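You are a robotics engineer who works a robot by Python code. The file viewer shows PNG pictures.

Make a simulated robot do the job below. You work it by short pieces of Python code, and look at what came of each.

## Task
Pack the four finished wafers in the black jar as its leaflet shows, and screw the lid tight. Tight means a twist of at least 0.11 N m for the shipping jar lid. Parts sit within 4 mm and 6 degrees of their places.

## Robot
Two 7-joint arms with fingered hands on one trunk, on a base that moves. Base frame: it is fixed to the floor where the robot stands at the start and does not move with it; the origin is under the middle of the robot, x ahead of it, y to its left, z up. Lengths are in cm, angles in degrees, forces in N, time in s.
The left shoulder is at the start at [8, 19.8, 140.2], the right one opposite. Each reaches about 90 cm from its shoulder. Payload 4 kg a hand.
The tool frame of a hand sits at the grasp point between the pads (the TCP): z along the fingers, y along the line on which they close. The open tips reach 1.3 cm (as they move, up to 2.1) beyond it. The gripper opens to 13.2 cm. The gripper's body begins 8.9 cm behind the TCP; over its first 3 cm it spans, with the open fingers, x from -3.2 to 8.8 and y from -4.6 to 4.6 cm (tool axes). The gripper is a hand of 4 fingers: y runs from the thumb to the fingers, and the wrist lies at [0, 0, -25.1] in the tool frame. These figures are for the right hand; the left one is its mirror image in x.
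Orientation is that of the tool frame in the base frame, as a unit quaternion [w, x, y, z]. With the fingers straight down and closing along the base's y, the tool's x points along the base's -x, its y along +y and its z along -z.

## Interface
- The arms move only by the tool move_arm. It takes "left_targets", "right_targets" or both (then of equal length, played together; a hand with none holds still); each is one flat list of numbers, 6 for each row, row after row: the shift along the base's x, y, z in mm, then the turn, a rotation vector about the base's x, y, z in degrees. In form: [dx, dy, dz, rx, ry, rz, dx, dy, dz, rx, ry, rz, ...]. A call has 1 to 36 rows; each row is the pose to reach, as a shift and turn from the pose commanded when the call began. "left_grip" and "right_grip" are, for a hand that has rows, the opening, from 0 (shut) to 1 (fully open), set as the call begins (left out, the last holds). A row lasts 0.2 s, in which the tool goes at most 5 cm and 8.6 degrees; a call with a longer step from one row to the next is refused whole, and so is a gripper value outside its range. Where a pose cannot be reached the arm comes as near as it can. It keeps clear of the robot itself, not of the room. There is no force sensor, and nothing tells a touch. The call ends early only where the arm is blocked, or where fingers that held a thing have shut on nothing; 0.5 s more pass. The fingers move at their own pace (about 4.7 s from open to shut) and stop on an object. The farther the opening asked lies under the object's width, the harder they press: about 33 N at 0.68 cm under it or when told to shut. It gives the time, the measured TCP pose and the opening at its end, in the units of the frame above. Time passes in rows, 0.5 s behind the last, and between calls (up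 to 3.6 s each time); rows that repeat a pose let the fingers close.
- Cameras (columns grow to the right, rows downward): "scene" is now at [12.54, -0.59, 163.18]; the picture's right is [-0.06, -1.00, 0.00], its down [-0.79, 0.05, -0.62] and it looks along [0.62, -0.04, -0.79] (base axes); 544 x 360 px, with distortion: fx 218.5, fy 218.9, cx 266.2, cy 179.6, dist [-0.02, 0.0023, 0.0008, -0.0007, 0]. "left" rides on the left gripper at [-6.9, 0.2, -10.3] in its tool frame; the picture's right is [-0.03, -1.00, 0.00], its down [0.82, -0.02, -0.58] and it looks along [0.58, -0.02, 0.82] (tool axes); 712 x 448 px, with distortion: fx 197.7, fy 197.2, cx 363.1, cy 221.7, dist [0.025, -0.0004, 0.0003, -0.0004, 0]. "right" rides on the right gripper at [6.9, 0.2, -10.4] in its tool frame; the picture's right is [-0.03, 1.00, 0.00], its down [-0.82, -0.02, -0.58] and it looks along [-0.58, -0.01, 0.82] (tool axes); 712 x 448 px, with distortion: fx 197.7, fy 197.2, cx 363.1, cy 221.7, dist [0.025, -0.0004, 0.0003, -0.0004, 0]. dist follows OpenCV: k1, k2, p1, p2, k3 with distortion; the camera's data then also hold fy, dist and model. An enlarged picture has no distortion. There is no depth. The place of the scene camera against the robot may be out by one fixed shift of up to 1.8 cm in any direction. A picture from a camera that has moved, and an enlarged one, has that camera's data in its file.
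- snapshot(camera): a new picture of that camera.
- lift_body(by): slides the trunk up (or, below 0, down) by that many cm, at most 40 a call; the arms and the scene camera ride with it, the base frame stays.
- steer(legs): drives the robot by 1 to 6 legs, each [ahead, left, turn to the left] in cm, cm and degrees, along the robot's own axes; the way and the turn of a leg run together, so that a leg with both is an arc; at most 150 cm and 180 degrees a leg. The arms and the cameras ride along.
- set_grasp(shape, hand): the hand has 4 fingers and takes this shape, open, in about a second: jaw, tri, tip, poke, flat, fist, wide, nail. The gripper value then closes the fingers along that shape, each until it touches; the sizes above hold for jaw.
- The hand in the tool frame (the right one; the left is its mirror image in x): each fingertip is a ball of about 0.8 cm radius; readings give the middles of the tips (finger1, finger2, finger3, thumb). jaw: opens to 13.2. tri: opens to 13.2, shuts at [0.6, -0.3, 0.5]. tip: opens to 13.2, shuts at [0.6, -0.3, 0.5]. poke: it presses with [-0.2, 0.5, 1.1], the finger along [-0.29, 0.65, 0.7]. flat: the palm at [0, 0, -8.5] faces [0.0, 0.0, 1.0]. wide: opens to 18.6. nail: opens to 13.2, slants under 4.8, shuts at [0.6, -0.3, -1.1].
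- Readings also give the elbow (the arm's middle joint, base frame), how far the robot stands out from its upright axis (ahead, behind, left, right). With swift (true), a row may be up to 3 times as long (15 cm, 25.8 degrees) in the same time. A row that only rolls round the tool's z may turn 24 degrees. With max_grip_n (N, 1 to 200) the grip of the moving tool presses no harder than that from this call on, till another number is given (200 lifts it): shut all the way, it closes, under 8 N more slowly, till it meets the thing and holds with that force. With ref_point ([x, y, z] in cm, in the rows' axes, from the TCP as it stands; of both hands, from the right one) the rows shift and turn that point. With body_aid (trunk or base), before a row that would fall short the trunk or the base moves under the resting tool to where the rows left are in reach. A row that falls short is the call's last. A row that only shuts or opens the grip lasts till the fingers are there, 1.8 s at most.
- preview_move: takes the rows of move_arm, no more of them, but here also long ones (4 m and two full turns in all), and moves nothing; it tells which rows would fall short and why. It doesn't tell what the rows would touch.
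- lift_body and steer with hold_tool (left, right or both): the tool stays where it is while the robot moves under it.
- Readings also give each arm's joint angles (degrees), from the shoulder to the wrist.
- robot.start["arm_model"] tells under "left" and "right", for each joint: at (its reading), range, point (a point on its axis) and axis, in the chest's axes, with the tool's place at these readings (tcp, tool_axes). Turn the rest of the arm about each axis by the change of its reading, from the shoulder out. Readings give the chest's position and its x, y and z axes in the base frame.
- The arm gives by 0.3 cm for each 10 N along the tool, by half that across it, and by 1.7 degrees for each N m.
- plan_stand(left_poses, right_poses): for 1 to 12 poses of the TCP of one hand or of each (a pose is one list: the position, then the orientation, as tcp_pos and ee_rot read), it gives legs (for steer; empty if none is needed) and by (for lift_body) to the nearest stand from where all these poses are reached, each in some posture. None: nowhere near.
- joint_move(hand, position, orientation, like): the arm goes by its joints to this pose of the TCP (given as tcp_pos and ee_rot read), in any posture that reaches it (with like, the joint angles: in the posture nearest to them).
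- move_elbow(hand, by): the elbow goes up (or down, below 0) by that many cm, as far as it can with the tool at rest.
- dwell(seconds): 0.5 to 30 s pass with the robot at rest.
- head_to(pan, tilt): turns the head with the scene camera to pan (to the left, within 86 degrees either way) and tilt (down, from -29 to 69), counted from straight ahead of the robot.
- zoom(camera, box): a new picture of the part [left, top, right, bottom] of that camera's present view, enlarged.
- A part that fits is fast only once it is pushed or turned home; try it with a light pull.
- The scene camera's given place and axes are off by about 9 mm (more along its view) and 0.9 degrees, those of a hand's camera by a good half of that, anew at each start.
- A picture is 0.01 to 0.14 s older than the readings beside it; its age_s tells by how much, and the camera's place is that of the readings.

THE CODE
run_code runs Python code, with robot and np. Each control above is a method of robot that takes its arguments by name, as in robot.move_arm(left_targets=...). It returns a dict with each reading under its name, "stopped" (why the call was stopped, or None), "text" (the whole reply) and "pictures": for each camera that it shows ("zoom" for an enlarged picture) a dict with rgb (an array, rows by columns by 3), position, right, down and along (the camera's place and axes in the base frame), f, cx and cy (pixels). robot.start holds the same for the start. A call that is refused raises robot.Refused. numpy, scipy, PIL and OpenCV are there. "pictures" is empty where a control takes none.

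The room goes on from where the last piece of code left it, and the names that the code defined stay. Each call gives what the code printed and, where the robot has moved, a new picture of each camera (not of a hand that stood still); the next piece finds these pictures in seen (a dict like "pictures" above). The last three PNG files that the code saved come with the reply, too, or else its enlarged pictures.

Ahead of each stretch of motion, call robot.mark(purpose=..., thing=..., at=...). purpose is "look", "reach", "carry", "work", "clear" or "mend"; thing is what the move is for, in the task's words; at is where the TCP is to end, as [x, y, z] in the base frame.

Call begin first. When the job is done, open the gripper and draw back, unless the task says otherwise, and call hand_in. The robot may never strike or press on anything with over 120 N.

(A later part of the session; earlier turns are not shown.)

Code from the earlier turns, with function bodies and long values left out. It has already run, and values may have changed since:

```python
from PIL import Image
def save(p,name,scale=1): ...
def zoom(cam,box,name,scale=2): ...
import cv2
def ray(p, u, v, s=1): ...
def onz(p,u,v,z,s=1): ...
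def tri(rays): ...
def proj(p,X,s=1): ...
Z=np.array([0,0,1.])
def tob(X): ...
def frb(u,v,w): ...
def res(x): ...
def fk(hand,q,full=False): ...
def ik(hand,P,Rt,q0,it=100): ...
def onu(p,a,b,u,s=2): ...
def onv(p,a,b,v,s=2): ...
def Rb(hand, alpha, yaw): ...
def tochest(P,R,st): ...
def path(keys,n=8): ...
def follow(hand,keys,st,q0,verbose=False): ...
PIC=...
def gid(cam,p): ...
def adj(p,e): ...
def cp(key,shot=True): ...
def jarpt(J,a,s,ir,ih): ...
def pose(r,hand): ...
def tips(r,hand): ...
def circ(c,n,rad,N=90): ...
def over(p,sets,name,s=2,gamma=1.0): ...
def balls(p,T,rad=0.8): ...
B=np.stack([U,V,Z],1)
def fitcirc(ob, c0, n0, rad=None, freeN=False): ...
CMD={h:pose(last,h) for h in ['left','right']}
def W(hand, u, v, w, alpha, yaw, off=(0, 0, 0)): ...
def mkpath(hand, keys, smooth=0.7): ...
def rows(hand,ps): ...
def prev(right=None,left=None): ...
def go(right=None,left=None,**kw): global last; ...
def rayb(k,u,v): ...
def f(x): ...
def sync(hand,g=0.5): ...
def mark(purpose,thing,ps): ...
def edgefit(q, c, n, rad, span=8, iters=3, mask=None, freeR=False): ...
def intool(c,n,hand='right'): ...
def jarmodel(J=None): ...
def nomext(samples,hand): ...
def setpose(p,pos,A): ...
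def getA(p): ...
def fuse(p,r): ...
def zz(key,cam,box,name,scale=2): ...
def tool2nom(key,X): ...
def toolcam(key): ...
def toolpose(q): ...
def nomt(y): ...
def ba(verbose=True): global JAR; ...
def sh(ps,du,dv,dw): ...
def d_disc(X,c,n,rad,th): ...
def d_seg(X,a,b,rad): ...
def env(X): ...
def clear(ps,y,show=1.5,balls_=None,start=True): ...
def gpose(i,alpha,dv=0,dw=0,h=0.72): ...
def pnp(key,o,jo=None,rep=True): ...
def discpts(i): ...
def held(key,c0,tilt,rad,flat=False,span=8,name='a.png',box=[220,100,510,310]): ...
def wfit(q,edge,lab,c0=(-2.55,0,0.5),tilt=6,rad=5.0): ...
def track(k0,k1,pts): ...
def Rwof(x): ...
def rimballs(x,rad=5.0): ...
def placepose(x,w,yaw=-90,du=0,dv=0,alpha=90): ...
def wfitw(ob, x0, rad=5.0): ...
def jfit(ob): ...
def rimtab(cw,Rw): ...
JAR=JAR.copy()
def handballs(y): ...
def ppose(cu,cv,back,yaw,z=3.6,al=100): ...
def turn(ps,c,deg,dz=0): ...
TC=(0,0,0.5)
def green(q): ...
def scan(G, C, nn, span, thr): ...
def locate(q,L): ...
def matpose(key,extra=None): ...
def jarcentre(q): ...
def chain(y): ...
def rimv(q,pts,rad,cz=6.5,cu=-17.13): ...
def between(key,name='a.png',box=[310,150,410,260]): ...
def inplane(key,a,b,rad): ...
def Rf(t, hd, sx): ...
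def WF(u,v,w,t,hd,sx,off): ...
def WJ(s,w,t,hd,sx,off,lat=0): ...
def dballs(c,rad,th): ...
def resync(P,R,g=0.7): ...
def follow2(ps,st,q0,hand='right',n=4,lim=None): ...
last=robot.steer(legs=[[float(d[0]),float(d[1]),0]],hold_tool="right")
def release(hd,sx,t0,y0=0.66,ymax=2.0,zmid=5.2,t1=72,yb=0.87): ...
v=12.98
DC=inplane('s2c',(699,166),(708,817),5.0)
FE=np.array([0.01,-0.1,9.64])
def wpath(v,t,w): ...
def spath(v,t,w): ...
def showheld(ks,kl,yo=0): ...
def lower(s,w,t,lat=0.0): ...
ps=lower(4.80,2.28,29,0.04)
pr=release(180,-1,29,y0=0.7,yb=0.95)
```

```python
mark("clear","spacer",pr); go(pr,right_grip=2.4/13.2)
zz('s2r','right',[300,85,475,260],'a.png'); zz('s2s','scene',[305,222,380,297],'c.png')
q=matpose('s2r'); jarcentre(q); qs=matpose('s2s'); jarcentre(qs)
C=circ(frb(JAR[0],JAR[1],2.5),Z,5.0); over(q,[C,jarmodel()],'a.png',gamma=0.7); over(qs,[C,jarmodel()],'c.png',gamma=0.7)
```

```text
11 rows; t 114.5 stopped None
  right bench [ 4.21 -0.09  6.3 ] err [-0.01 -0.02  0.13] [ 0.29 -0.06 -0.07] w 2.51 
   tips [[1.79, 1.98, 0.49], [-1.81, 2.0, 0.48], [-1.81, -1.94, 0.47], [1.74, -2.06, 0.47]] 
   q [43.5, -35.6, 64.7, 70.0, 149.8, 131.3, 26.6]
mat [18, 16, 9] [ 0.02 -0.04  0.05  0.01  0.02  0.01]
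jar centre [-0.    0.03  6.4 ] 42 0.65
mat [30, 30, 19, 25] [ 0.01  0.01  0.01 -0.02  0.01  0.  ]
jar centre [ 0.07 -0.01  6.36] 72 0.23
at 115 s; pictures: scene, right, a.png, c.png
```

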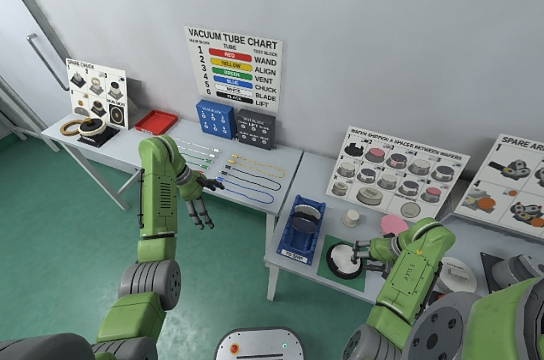

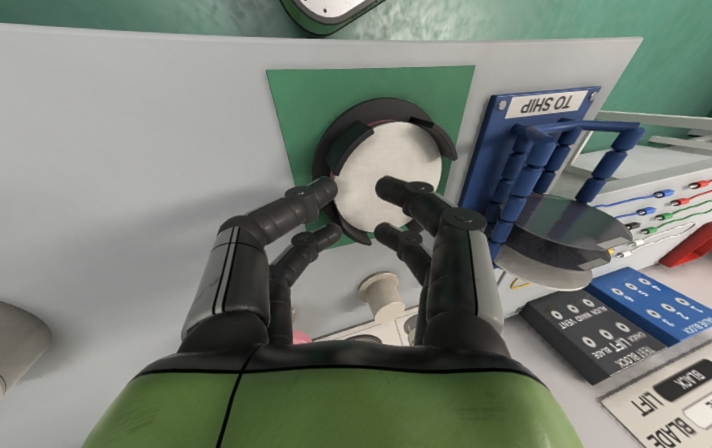

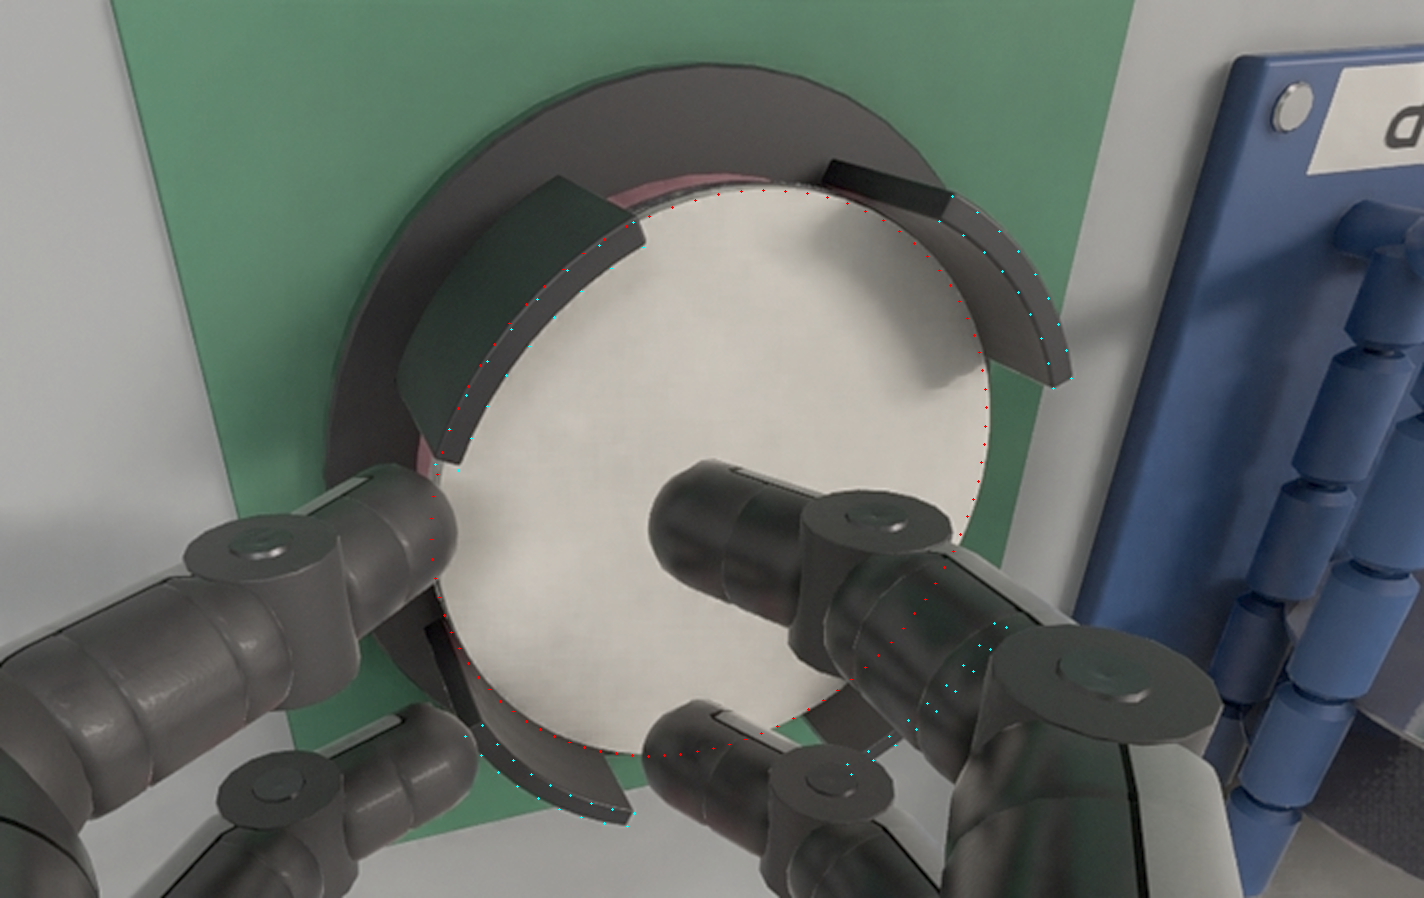

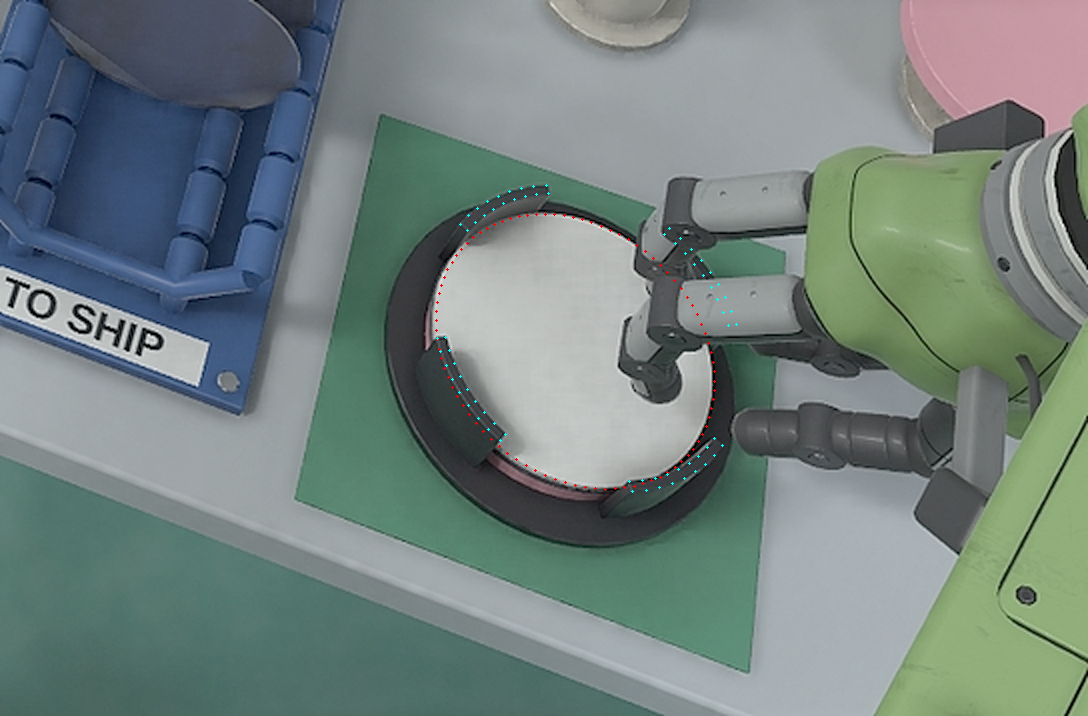

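```python
JAR[:2]=[0.05,0.0]
def topick(v):
    return mkpath('right',[(WF(2.5,0.5,9.5,78,190,-1,TC),2.4),(WF(-8,v*0.6,14.3,88,245,-1,TC),3.2),(WF(-17.1,v,14.0,90,90,1,TC),2.8),(WF(-17.1,v,12.3,90,90,1,TC),1.0)])
v=4.42
ps=topick(v); clear(ps,1.3); r=prev(ps); assert 'every row' in r['text']
mark("reach","wafer",[WF(-17.1,v,10.72,90,90,1,TC)]); go(ps,right_grip=0.72/13.2)
between('w3a','a.png',[290,105,430,245])
```

```text
clearance {'disc3': (0.76, 17), 'disc4': (0.92, 17), 'post': (0.58, 1)}
17 rows: every row is in reach
right fingertips at the last pose, as now bent (base frame): [[83.4, 13.6, 97.3], [84.8, 16.9, 97.3], [88.5, 15.3, 97.3], [87.1, 12.0, 97.3]]
17 rows; t 118.2 stopped None
  right bench [-17.11   4.46  12.84] err [-0.01  0.04  0.04] [-0.1   0.06 -0.01] w 0.72 
   tips [[1.91, 1.21, 0.48], [-1.76, 1.09, 0.54], [-1.77, -1.14, 0.47], [1.81, -1.2, 0.49]] 
   q [-3.5, -23.5, 78.8, 50.1, 130.9, 133.3, -21.9]
at 118 s; pictures: scene, right, a.png
```

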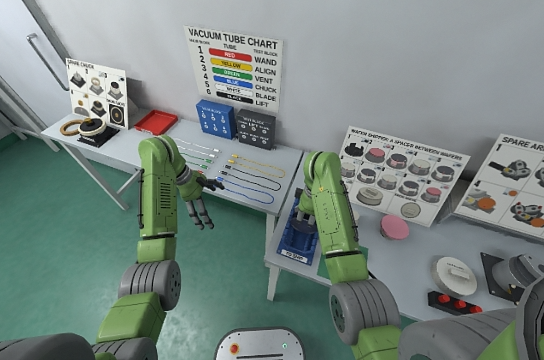

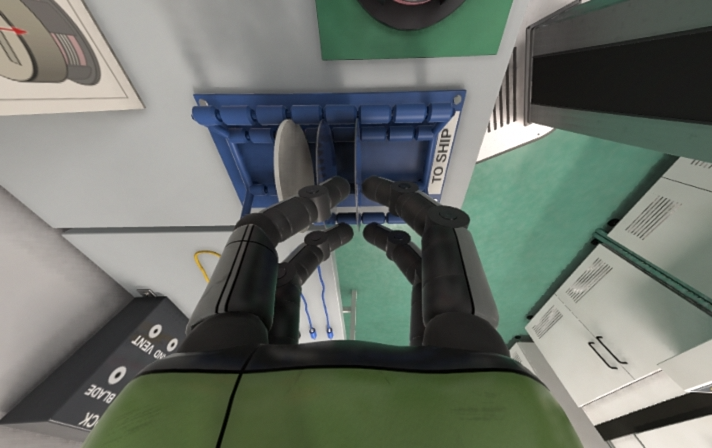

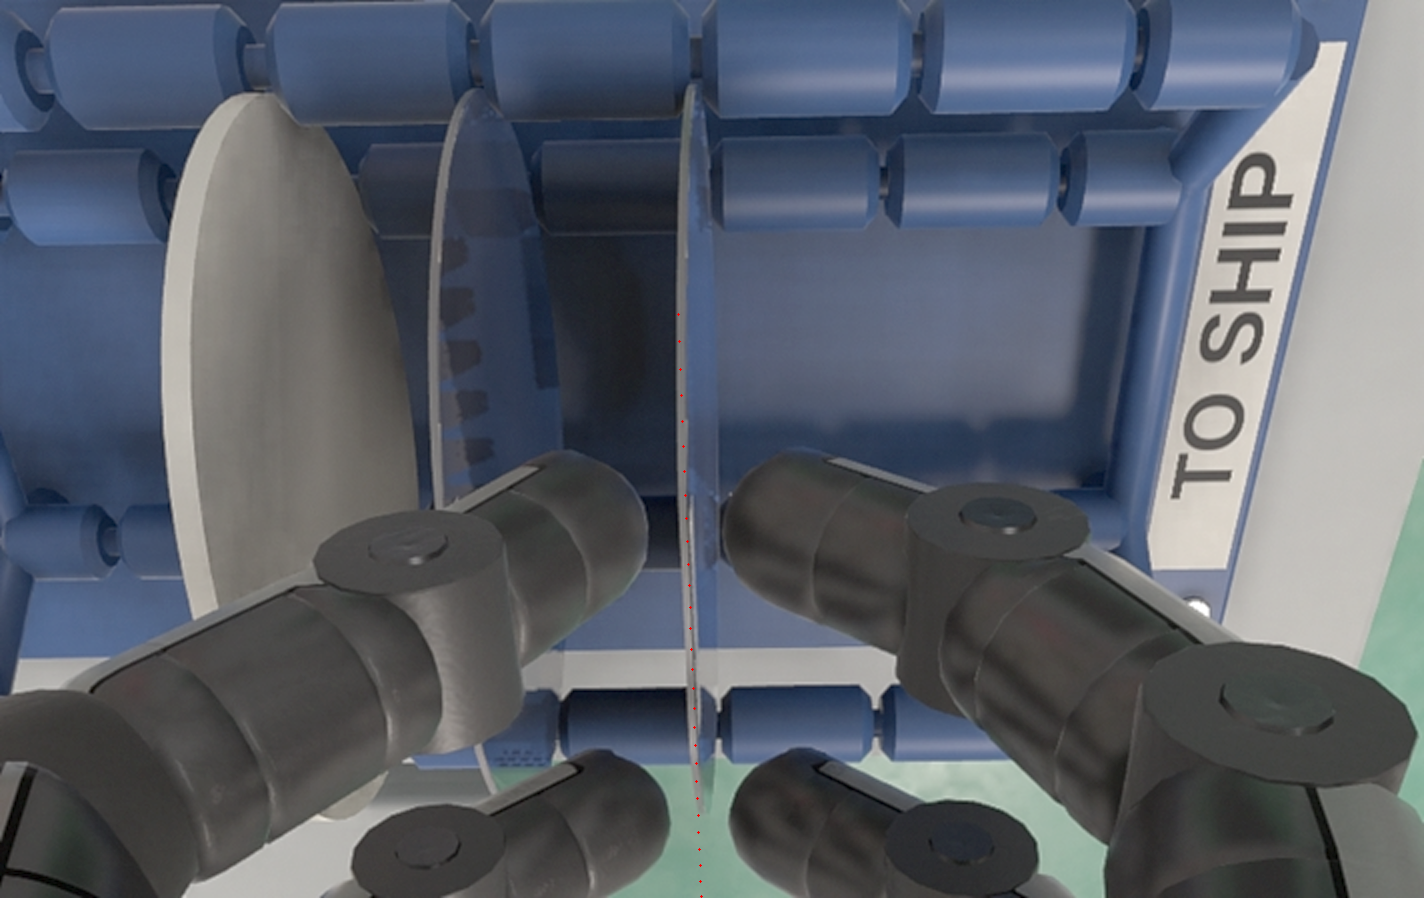

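```python
c=inplane('w3a',(695,83),(704,812),5.0); P,R=pose(last,'right'); print('centre bench',tob(P+R@c))
v=4.38
g=WF(-17.1,v,10.72,90,90,1,TC); clear([g],1.16)
ps=[WF(-17.1,v+0.02,11.95,90,90,1,TC),WF(-17.1,v,11.4,90,90,1,TC),WF(-17.1,v,10.95,90,90,1,TC),g]
go(ps)
go([g]*3,right_grip=0,max_grip_n=10)
mark("carry","wafer",[WJ(4.88,2.58,29,180,-1,FE)])
go([WF(-17.1,v,z,90,90,1,TC) for z in (11.2,12.0,12.85)])
between('w3c','a.png',[280,90,440,260])
```

```text
centre in tool x,z [0.02 6.41] tangent points [ 4.97  0.01  7.08 -3.92 -0.05  3.33]
centre bench [-17.1    4.45   6.43]
clearance {'disc3': (0.17, 1), 'disc4': (-0.14, 1)}
4 rows; t 119.3 stopped None
  right bench [-17.29   4.21  11.25] err [-0.19 -0.17  0.03] [-0.16 -0.03 -0.01] w 0.72 
   tips [[1.91, 1.21, 0.48], [-1.76, 1.09, 0.54], [-1.77, -1.14, 0.47], [1.81, -1.2, 0.49]] 
   q [-3.8, -23.2, 75.7, 51.2, 132.8, 130.5, -19.8]
3 rows; t 120.5 stopped None
  right bench [-17.3    4.22  11.25] err [-0.2  -0.16  0.03] [-0.1   0.06 -0.01] w 0.0 
   tips [[1.83, 0.6, 0.45], [-1.79, 0.61, 0.37], [-1.81, -0.59, 0.43], [1.81, -0.57, 0.39]] 
   q [-3.7, -23.3, 75.8, 51.2, 132.8, 130.5, -19.8]
3 rows; t 121.6 stopped None
  right bench [-17.15   4.48  13.31] err [-0.05  0.1  -0.04] [-0.1   0.06 -0.01] w 0.0 
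   tips [[1.83, 0.6, 0.45], [-1.79, 0.61, 0.37], [-1.81, -0.59, 0.43], [1.81, -0.57, 0.39]] 
   q [-3.6, -23.9, 79.5, 50.4, 130.2, 134.4, -22.5]
at 122 s; pictures: scene, right, a.png
```

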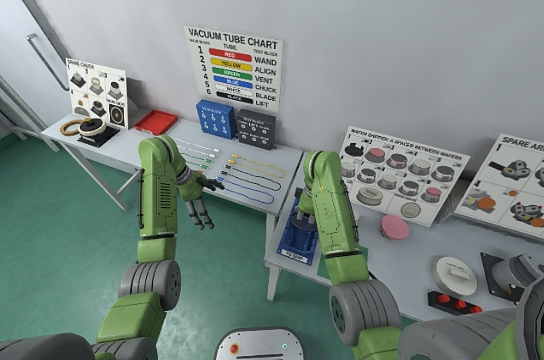

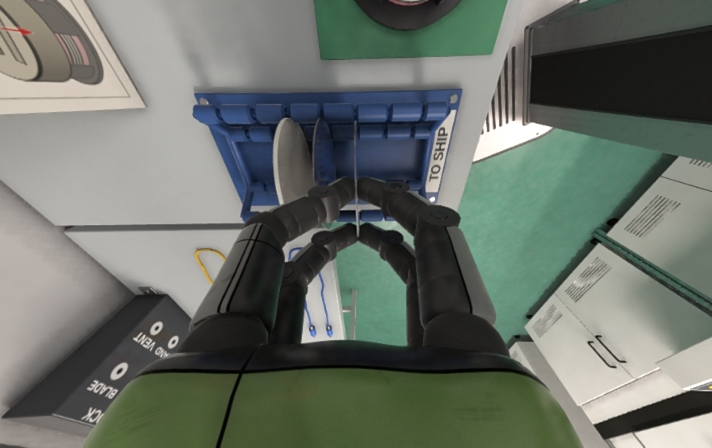

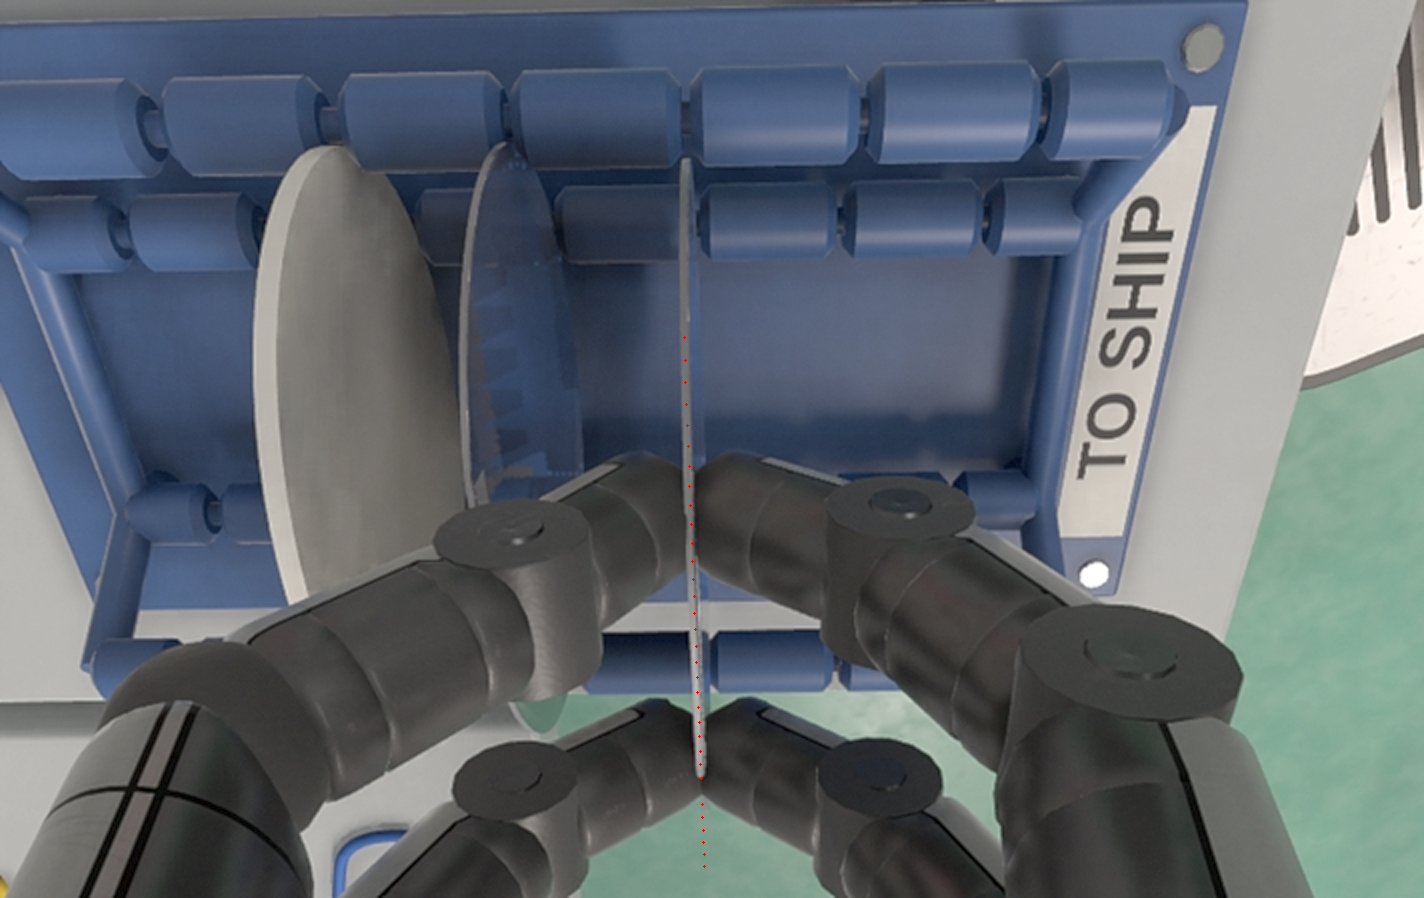

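```python
zz('w3d','right',[340,225,380,255],'a.png'); zz('w3l','left',[330,250,400,310],'b.png')
im=PIC['w3c'][1]['rgb'][370:440,320:390].astype(float); im=np.clip((im-np.array([120,175,150]))*3+128,0,255).astype(np.uint8); Image.fromarray(cv2.resize(im,None,fx=10,fy=10,interpolation=cv2.INTER_CUBIC)).save('c.png')
```

```text
at 122 s; pictures: a.png, b.png, c.png
```

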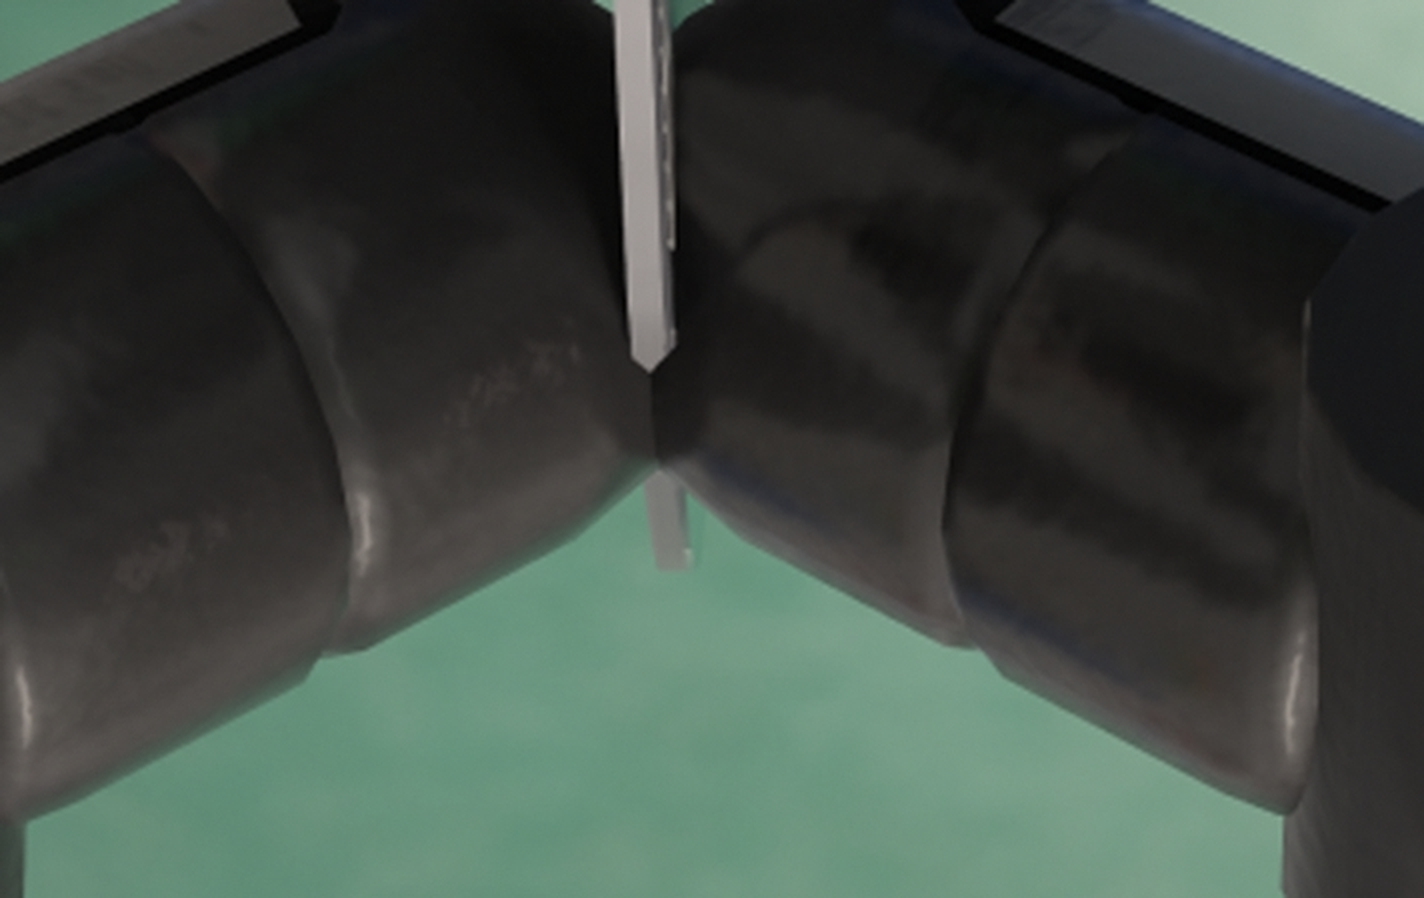

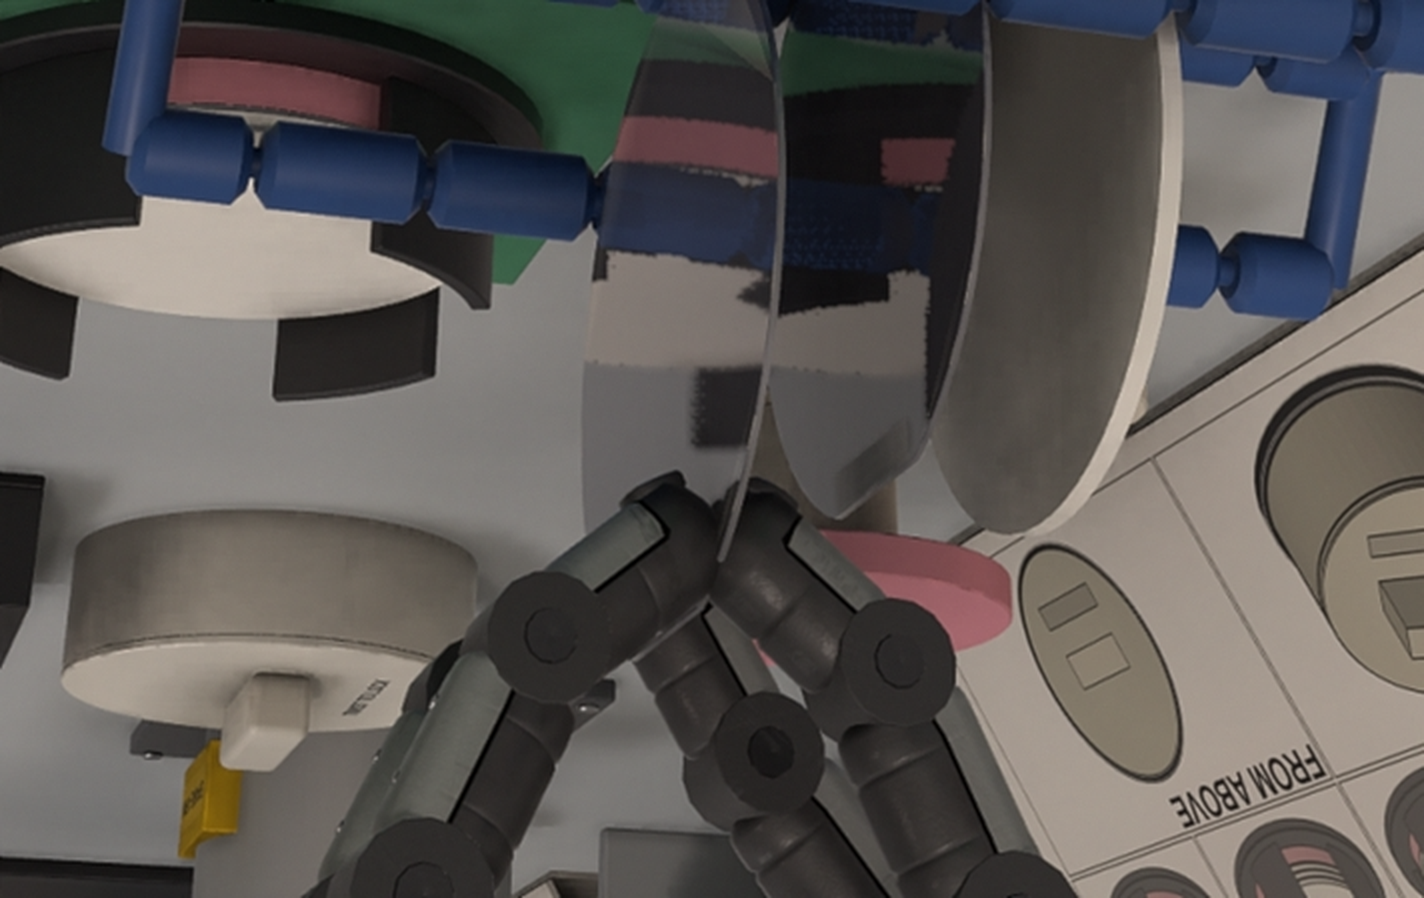

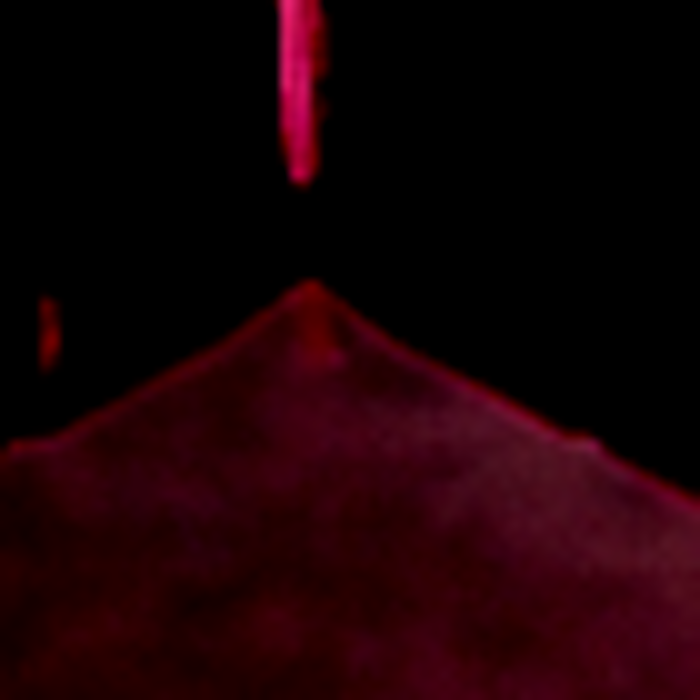

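```python
DC=inplane('w3c',(686,158),(704,813.5),5.0)
INRACK=[4,5]
FE=np.array([DC[0],-0.12,DC[2]+5.0])
def wpath(v,t,w):
    return mkpath('right',[(WF(-17.1,v-0.2,17.2,90,90,1,TC),1.6),(WF(-8,v-3,17.6,84,250,-1,TC),2.8),(WF(2.5,-0.3,13,t+4,184,-1,TC),2.8),(WJ(4.7,w,t,180,-1,FE),1.5)])
ps=wpath(v,28,4.3); clear(ps,0.7); clear(ps,0.7,balls_=dballs(DC,5.0,0.12),show=3); prev(ps)
```

```text
centre in tool x,z [0.12 4.6 ] tangent points [ 5.07 -0.1   5.31 -3.62 -0.01  1.27]
clearance {}
clearance {'disc4': (2.71, 1), 'rail': (0.39, 1), 'post': (0.64, 23)}
23 rows: every row is in reach
right fingertips at the last pose, as now bent (base frame): [[72.3, -1.6, 94.2], [75.5, -3.1, 94.3], [75.3, -3.6, 93.2], [72.0, -2.2, 93.2]]
at 122 s; pictures: scene
```

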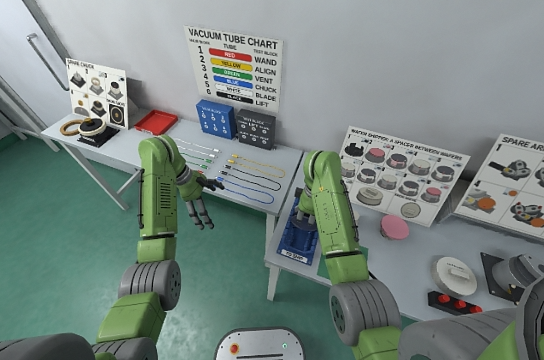

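```python
t=27
ps=wpath(v,t,4.3); clear(ps,0.7,balls_=dballs(DC,5.0,0.12),show=3); r=prev(ps); assert 'every row' in r['text']
mark("carry","wafer",[WJ(4.88,2.58,t,180,-1,FE)]); go(ps)
between('w3e','a.png',[270,85,450,265]); zz('w3l','left',[295,225,385,305],'b.png'); zz('w3s','scene',[305,222,380,297],'c.png')
def showheld(ks,kl,yo=0):
    P,R=pose(last,'right'); C=circ(P+R@(DC+[0,yo,0]),R[:,1],5.0); L=np.array([P+R@(DC+[x,yo+0.05,-4.12]) for x in np.linspace(-1.5,1.5,7)])
    print('FE by readings',tob(P+R@FE))
    over(matpose(ks),[C,jarmodel(),L],'c.png',gamma=0.7); over(cp(kl),[C,jarmodel(),L],'b.png',gamma=0.7)
showheld('w3s','w3l',0)
```

```text
clearance {'disc4': (2.71, 1), 'rail': (0.39, 1), 'post': (0.64, 23)}
23 rows: every row is in reach
right fingertips at the last pose, as now bent (base frame): [[72.3, -1.6, 94.1], [75.5, -3.2, 94.1], [75.3, -3.7, 93.1], [72.0, -2.2, 93.1]]
23 rows; t 126.6 stopped None
  right bench [3.76 0.23 8.77] err [-0.09  0.15  0.01] [ 0.21  0.1  -0.33] w 0.0 
   tips [[1.83, 0.6, 0.45], [-1.79, 0.61, 0.37], [-1.81, -0.59, 0.43], [1.81, -0.57, 0.39]] 
   q [63.3, -15.2, 63.6, 27.9, 164.1, 155.5, -9.4]
FE by readings [-4.74  0.26  4.32]
mat [30, 30, 17, 13] [ 0.01  0.01  0.02 -0.02  0.01  0.01]
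at 127 s; pictures: scene, right, a.png, c.png, b.png
```

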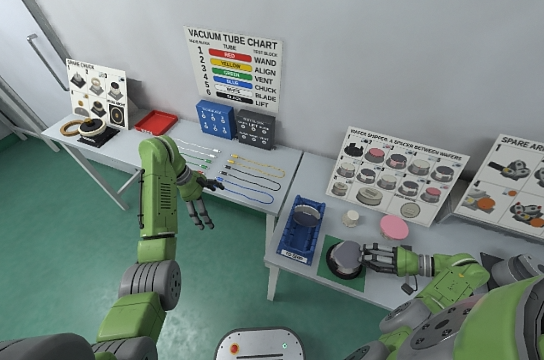

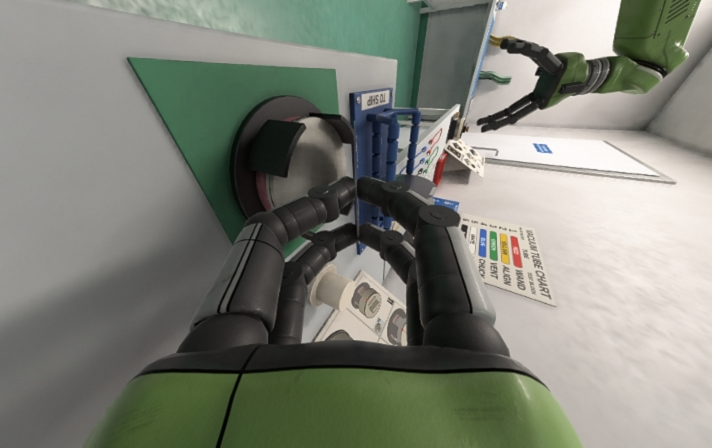

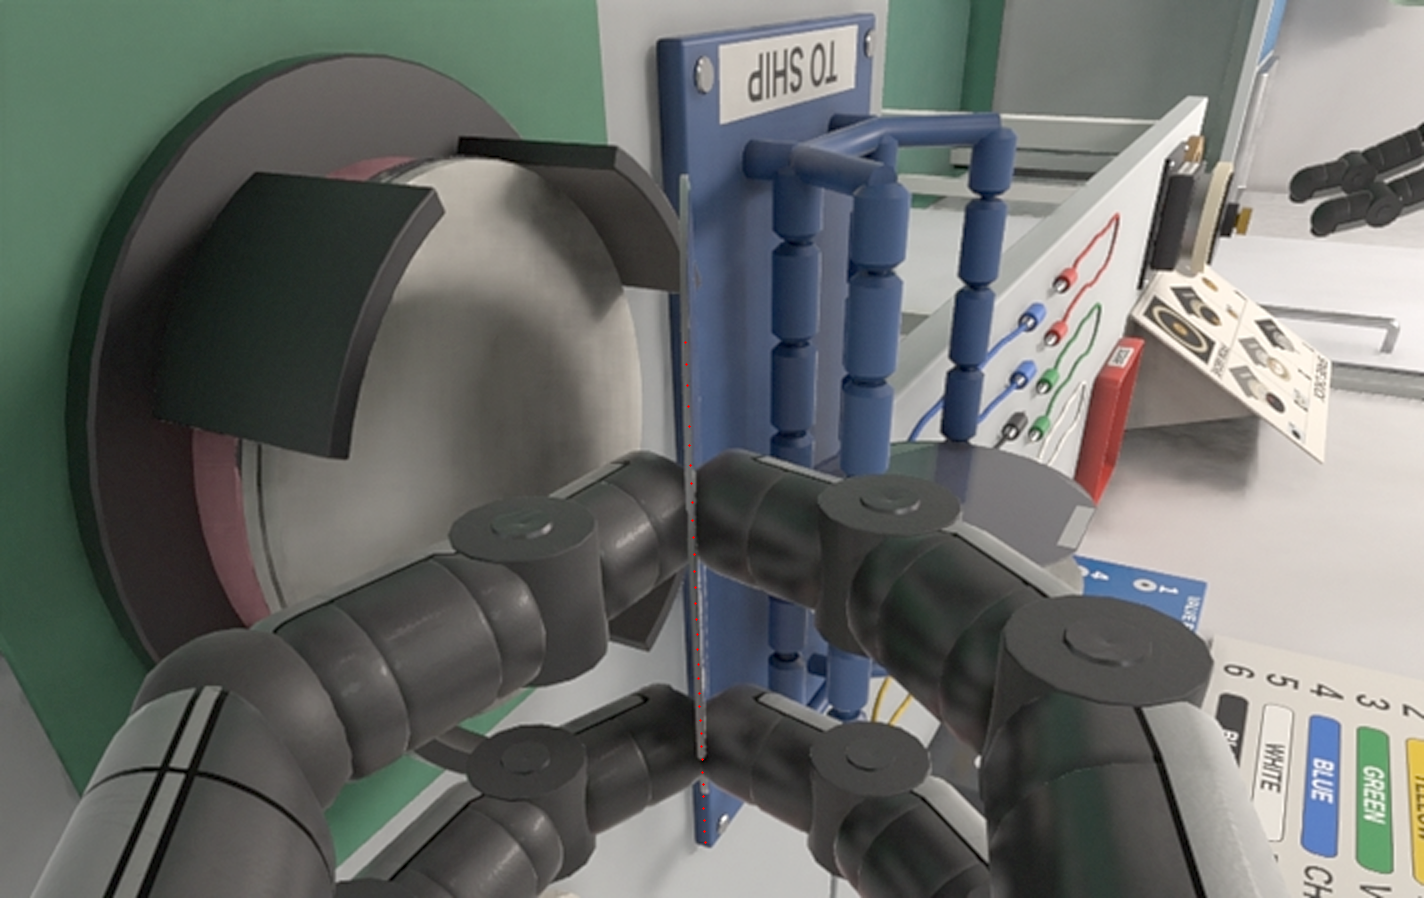

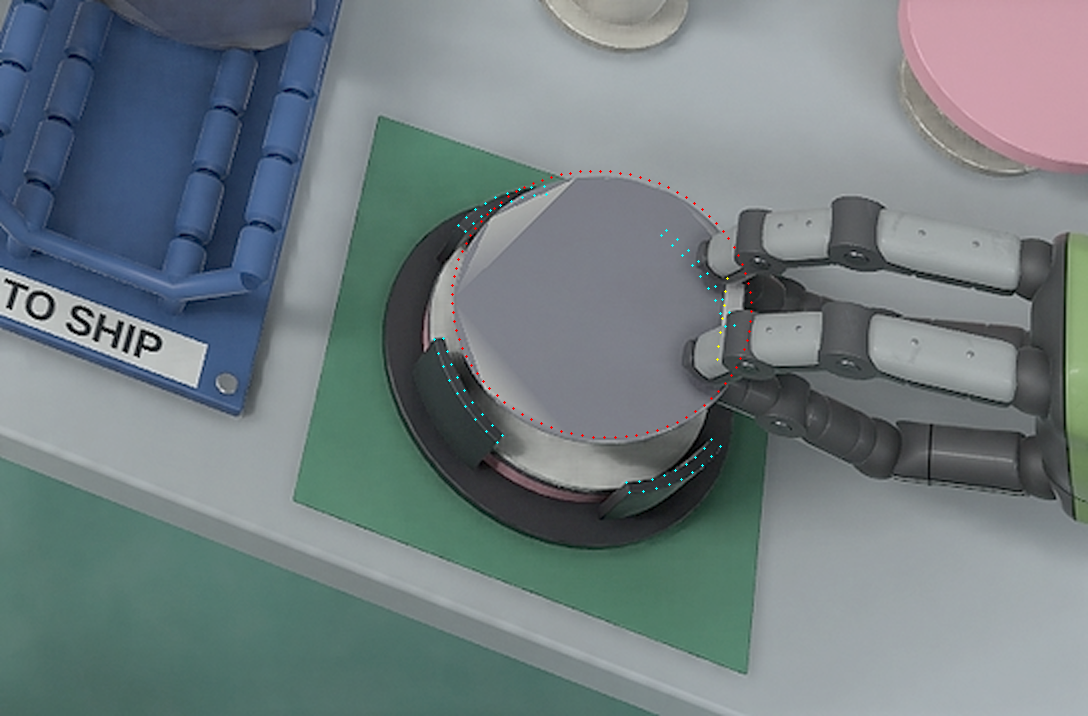

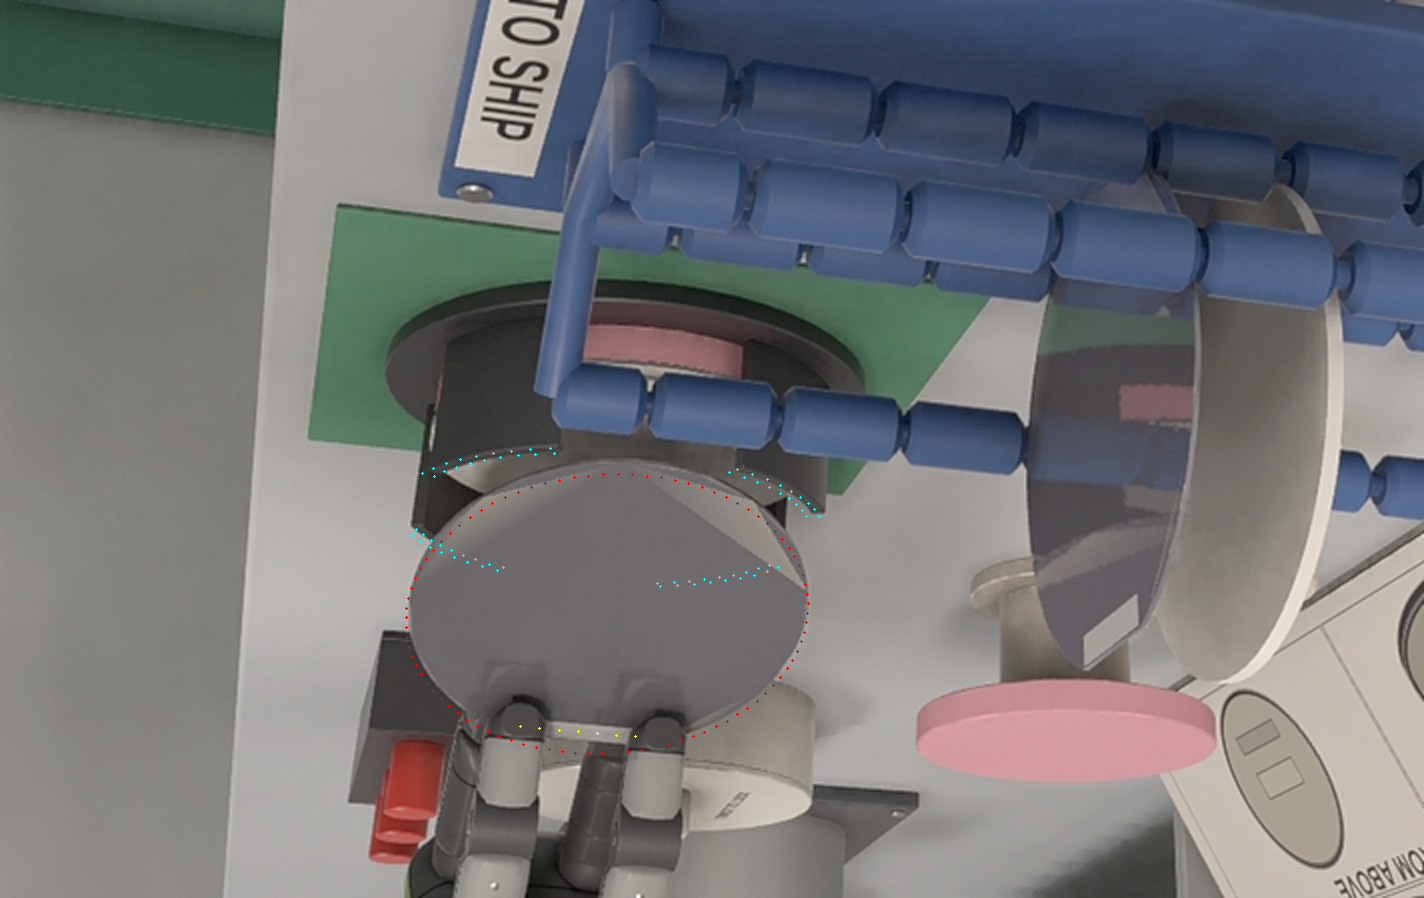

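```python
qs=cp('w3s'); ql=matpose('w3l')
P,R=pose(last,'right')
c,Rw=wfitw([(qs,[(600,176),(650,184),(690,209),(456,300),(466,358),(520,421),(600,442),(670,429),(500,207)],None),(ql,[(620,459),(540,472),(480,497),(410,600),(430,672),(720,480),(780,530),(806,600),(770,680)],None)],list(tob(P+R@DC))+[0,-27,0])
print('FE',c+Rw@[-5,0,-0.1],'model centre',tob(P+R@DC), 'cmd', tob(CMD['right'][0]+CMD['right'][1]@FE))
over(ql,[circ(frb(*c),B@Rw[:,2],5),jarmodel()],'b.png',gamma=0.7)
q=matpose('w3e'); P2,R2=toolpose(q); print('FE by hand cam',tob(P2+R2@FE)); over(q,[jarmodel()],'a.png',gamma=0.7)
```

```text
mat [9, 30, 6, 19] [-0.06  0.07 -0.02 -0.02 -0.09  0.03]
disc [ -0.25   0.05   6.5    0.44 -27.96  -0.  ] rms 1.9
FE [-4.62  0.06  4.06] model centre [-0.34  0.18  6.69] cmd [-4.65  0.05  4.3 ]
mat [6, 5, 8] [-0.12 -0.09  0.07  0.04 -0.04 -0.05]
FE by hand cam [-4.77  0.21  4.12]
at 127 s; pictures: b.png, a.png
```

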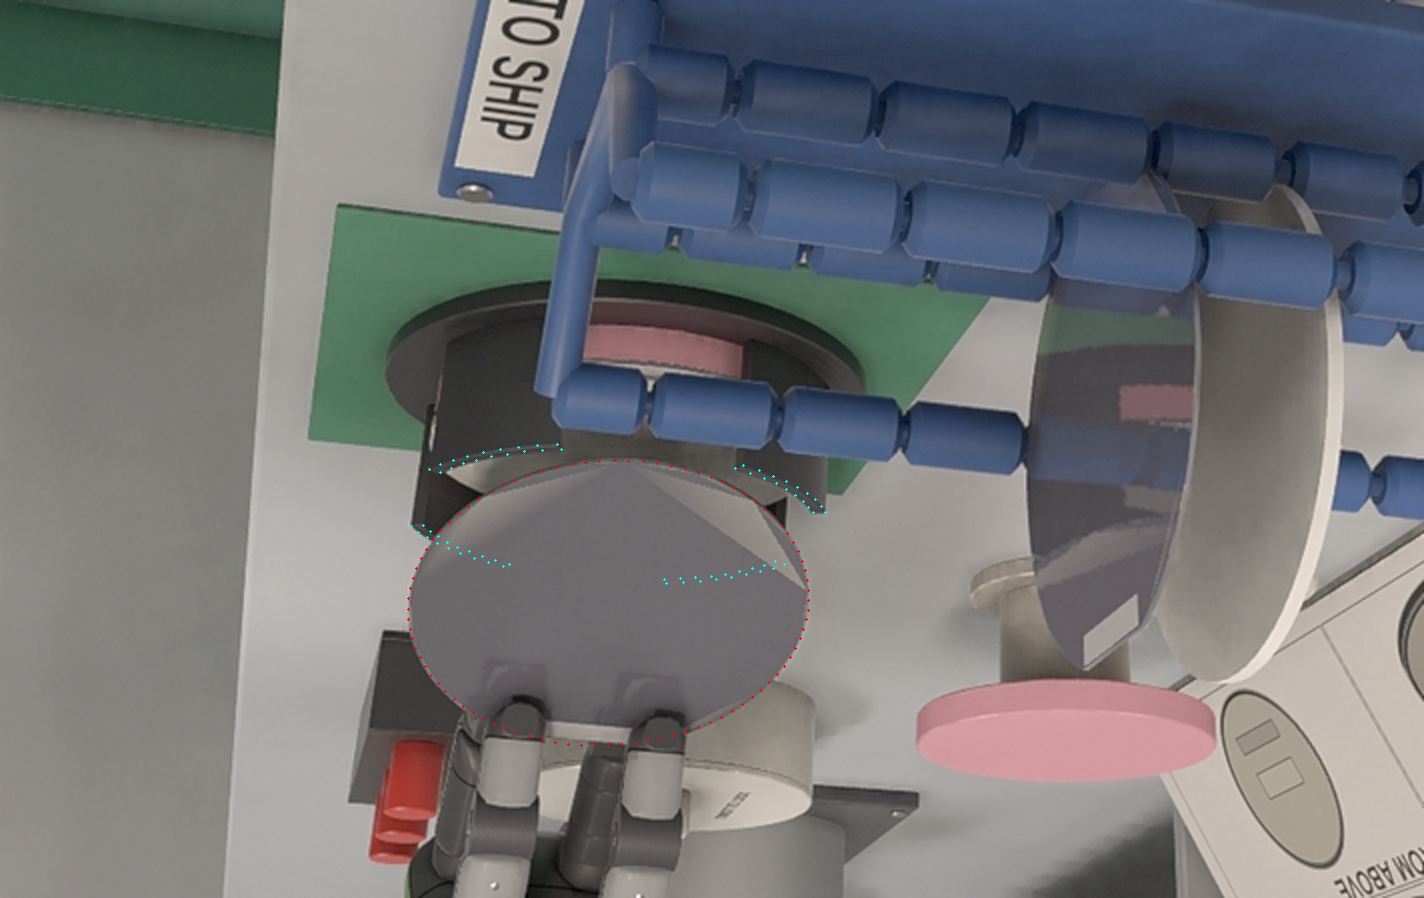

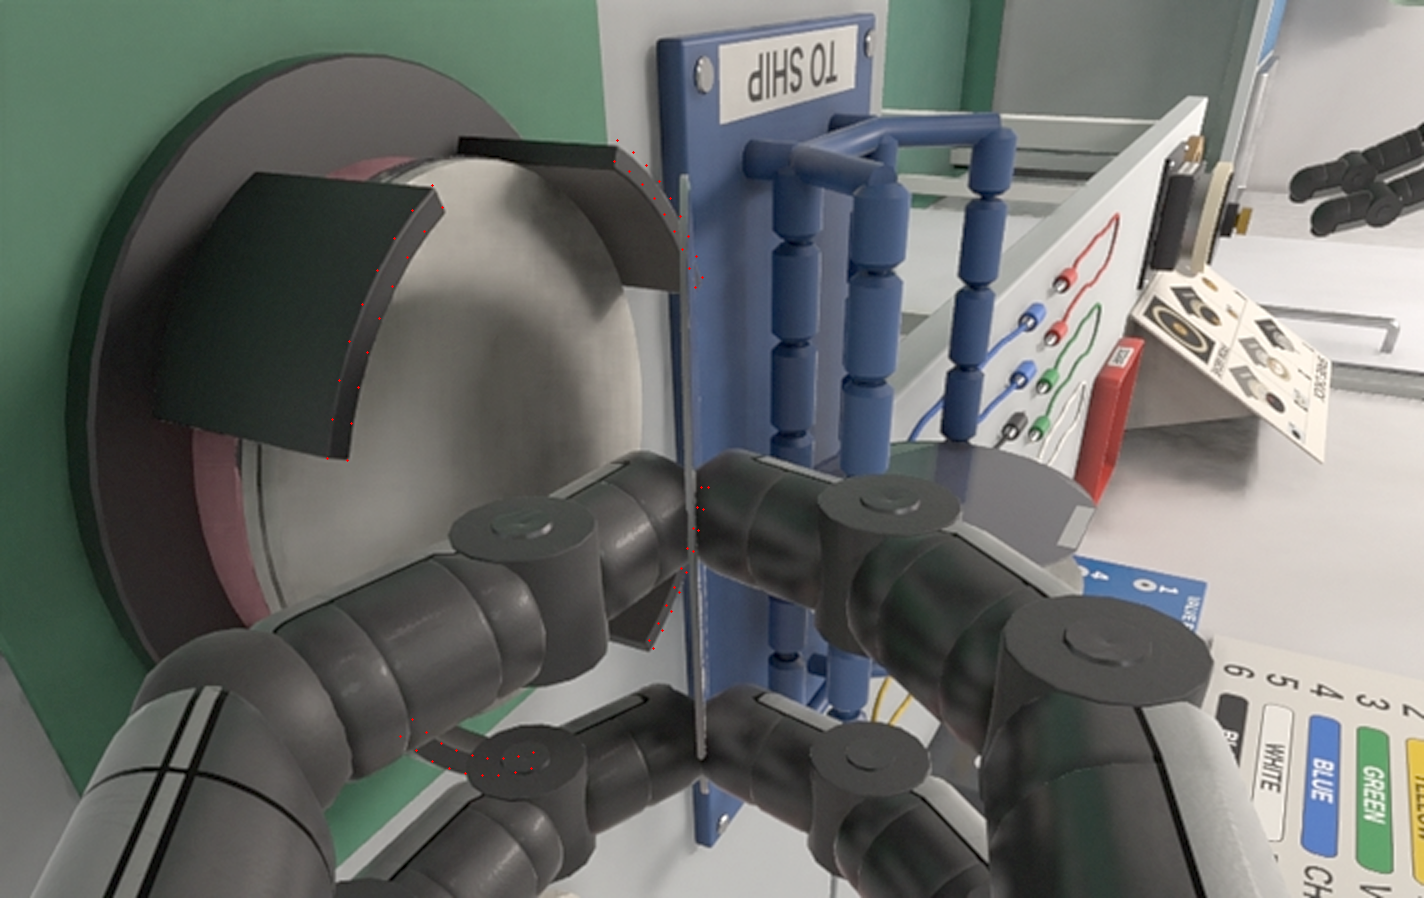

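```python
ps=lower(4.85,2.72,t,0.05); clear(ps,0.66); clear(ps,0.7,balls_=dballs(DC+[0,-0.05,0],5.0,0.1),show=3)
go(ps)
zz('w3l','left',[295,225,385,305],'b.png'); zz('w3s','scene',[305,222,380,297],'c.png'); between('w3e','a.png',[270,85,450,265])
matpose('w3l'); showheld('w3s','w3l',0)
q=matpose('w3e'); P2,R2=toolpose(q); print('FE by hand cam',tob(P2+R2@FE))
pr=release(180,-1,t,zmid=5.25); prev(pr)
```

```text
clearance {'post': (0.72, 5)}
clearance {'post': (0.06, 5), 'base': (1.98, 5), 'table': (2.76, 5)}
5 rows; t 128.0 stopped None
  right bench [3.66 0.06 7.33] err [-0.04  0.03  0.15] [ 0.24 -0.06 -0.32] w 0.0 
   tips [[1.83, 0.6, 0.45], [-1.79, 0.61, 0.37], [-1.81, -0.59, 0.43], [1.81, -0.57, 0.39]] 
   q [63.3, -13.5, 58.7, 30.6, 164.8, 154.3, -8.9]
mat [9, 30, 6, 19] [-0.06  0.06 -0.03 -0.03 -0.09  0.02]
FE by readings [-4.83  0.09  2.86]
mat [30, 30, 16, 17] [ 0.01  0.01  0.02 -0.02  0.01  0.01]
mat [5, 5] [-0.07 -0.04  0.09  0.02 -0.04 -0.05]
FE by hand cam [-4.8   0.06  2.63]
s [-3.62 -3.69 -3.8  -3.92 -4.05 -4.19 -4.3  -4.65 -5.1  -5.55 -5.9 ] 
z [6.17 6.13 6.04 5.85 5.64 5.43 5.25 5.19 5.15 5.13 5.13] 
clear [0.55 0.69 0.83 0.81 0.78 0.6  0.41 0.31 0.32 0.46 0.66]
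11 rows: every row is in reach
right fingertips at the last pose, as now bent (base frame): [[72.1, -1.9, 90.9], [75.3, -3.4, 91.1], [74.9, -4.5, 90.7], [71.6, -3.0, 90.7]]
at 128 s; pictures: scene, right, a.png, c.png, b.png
```

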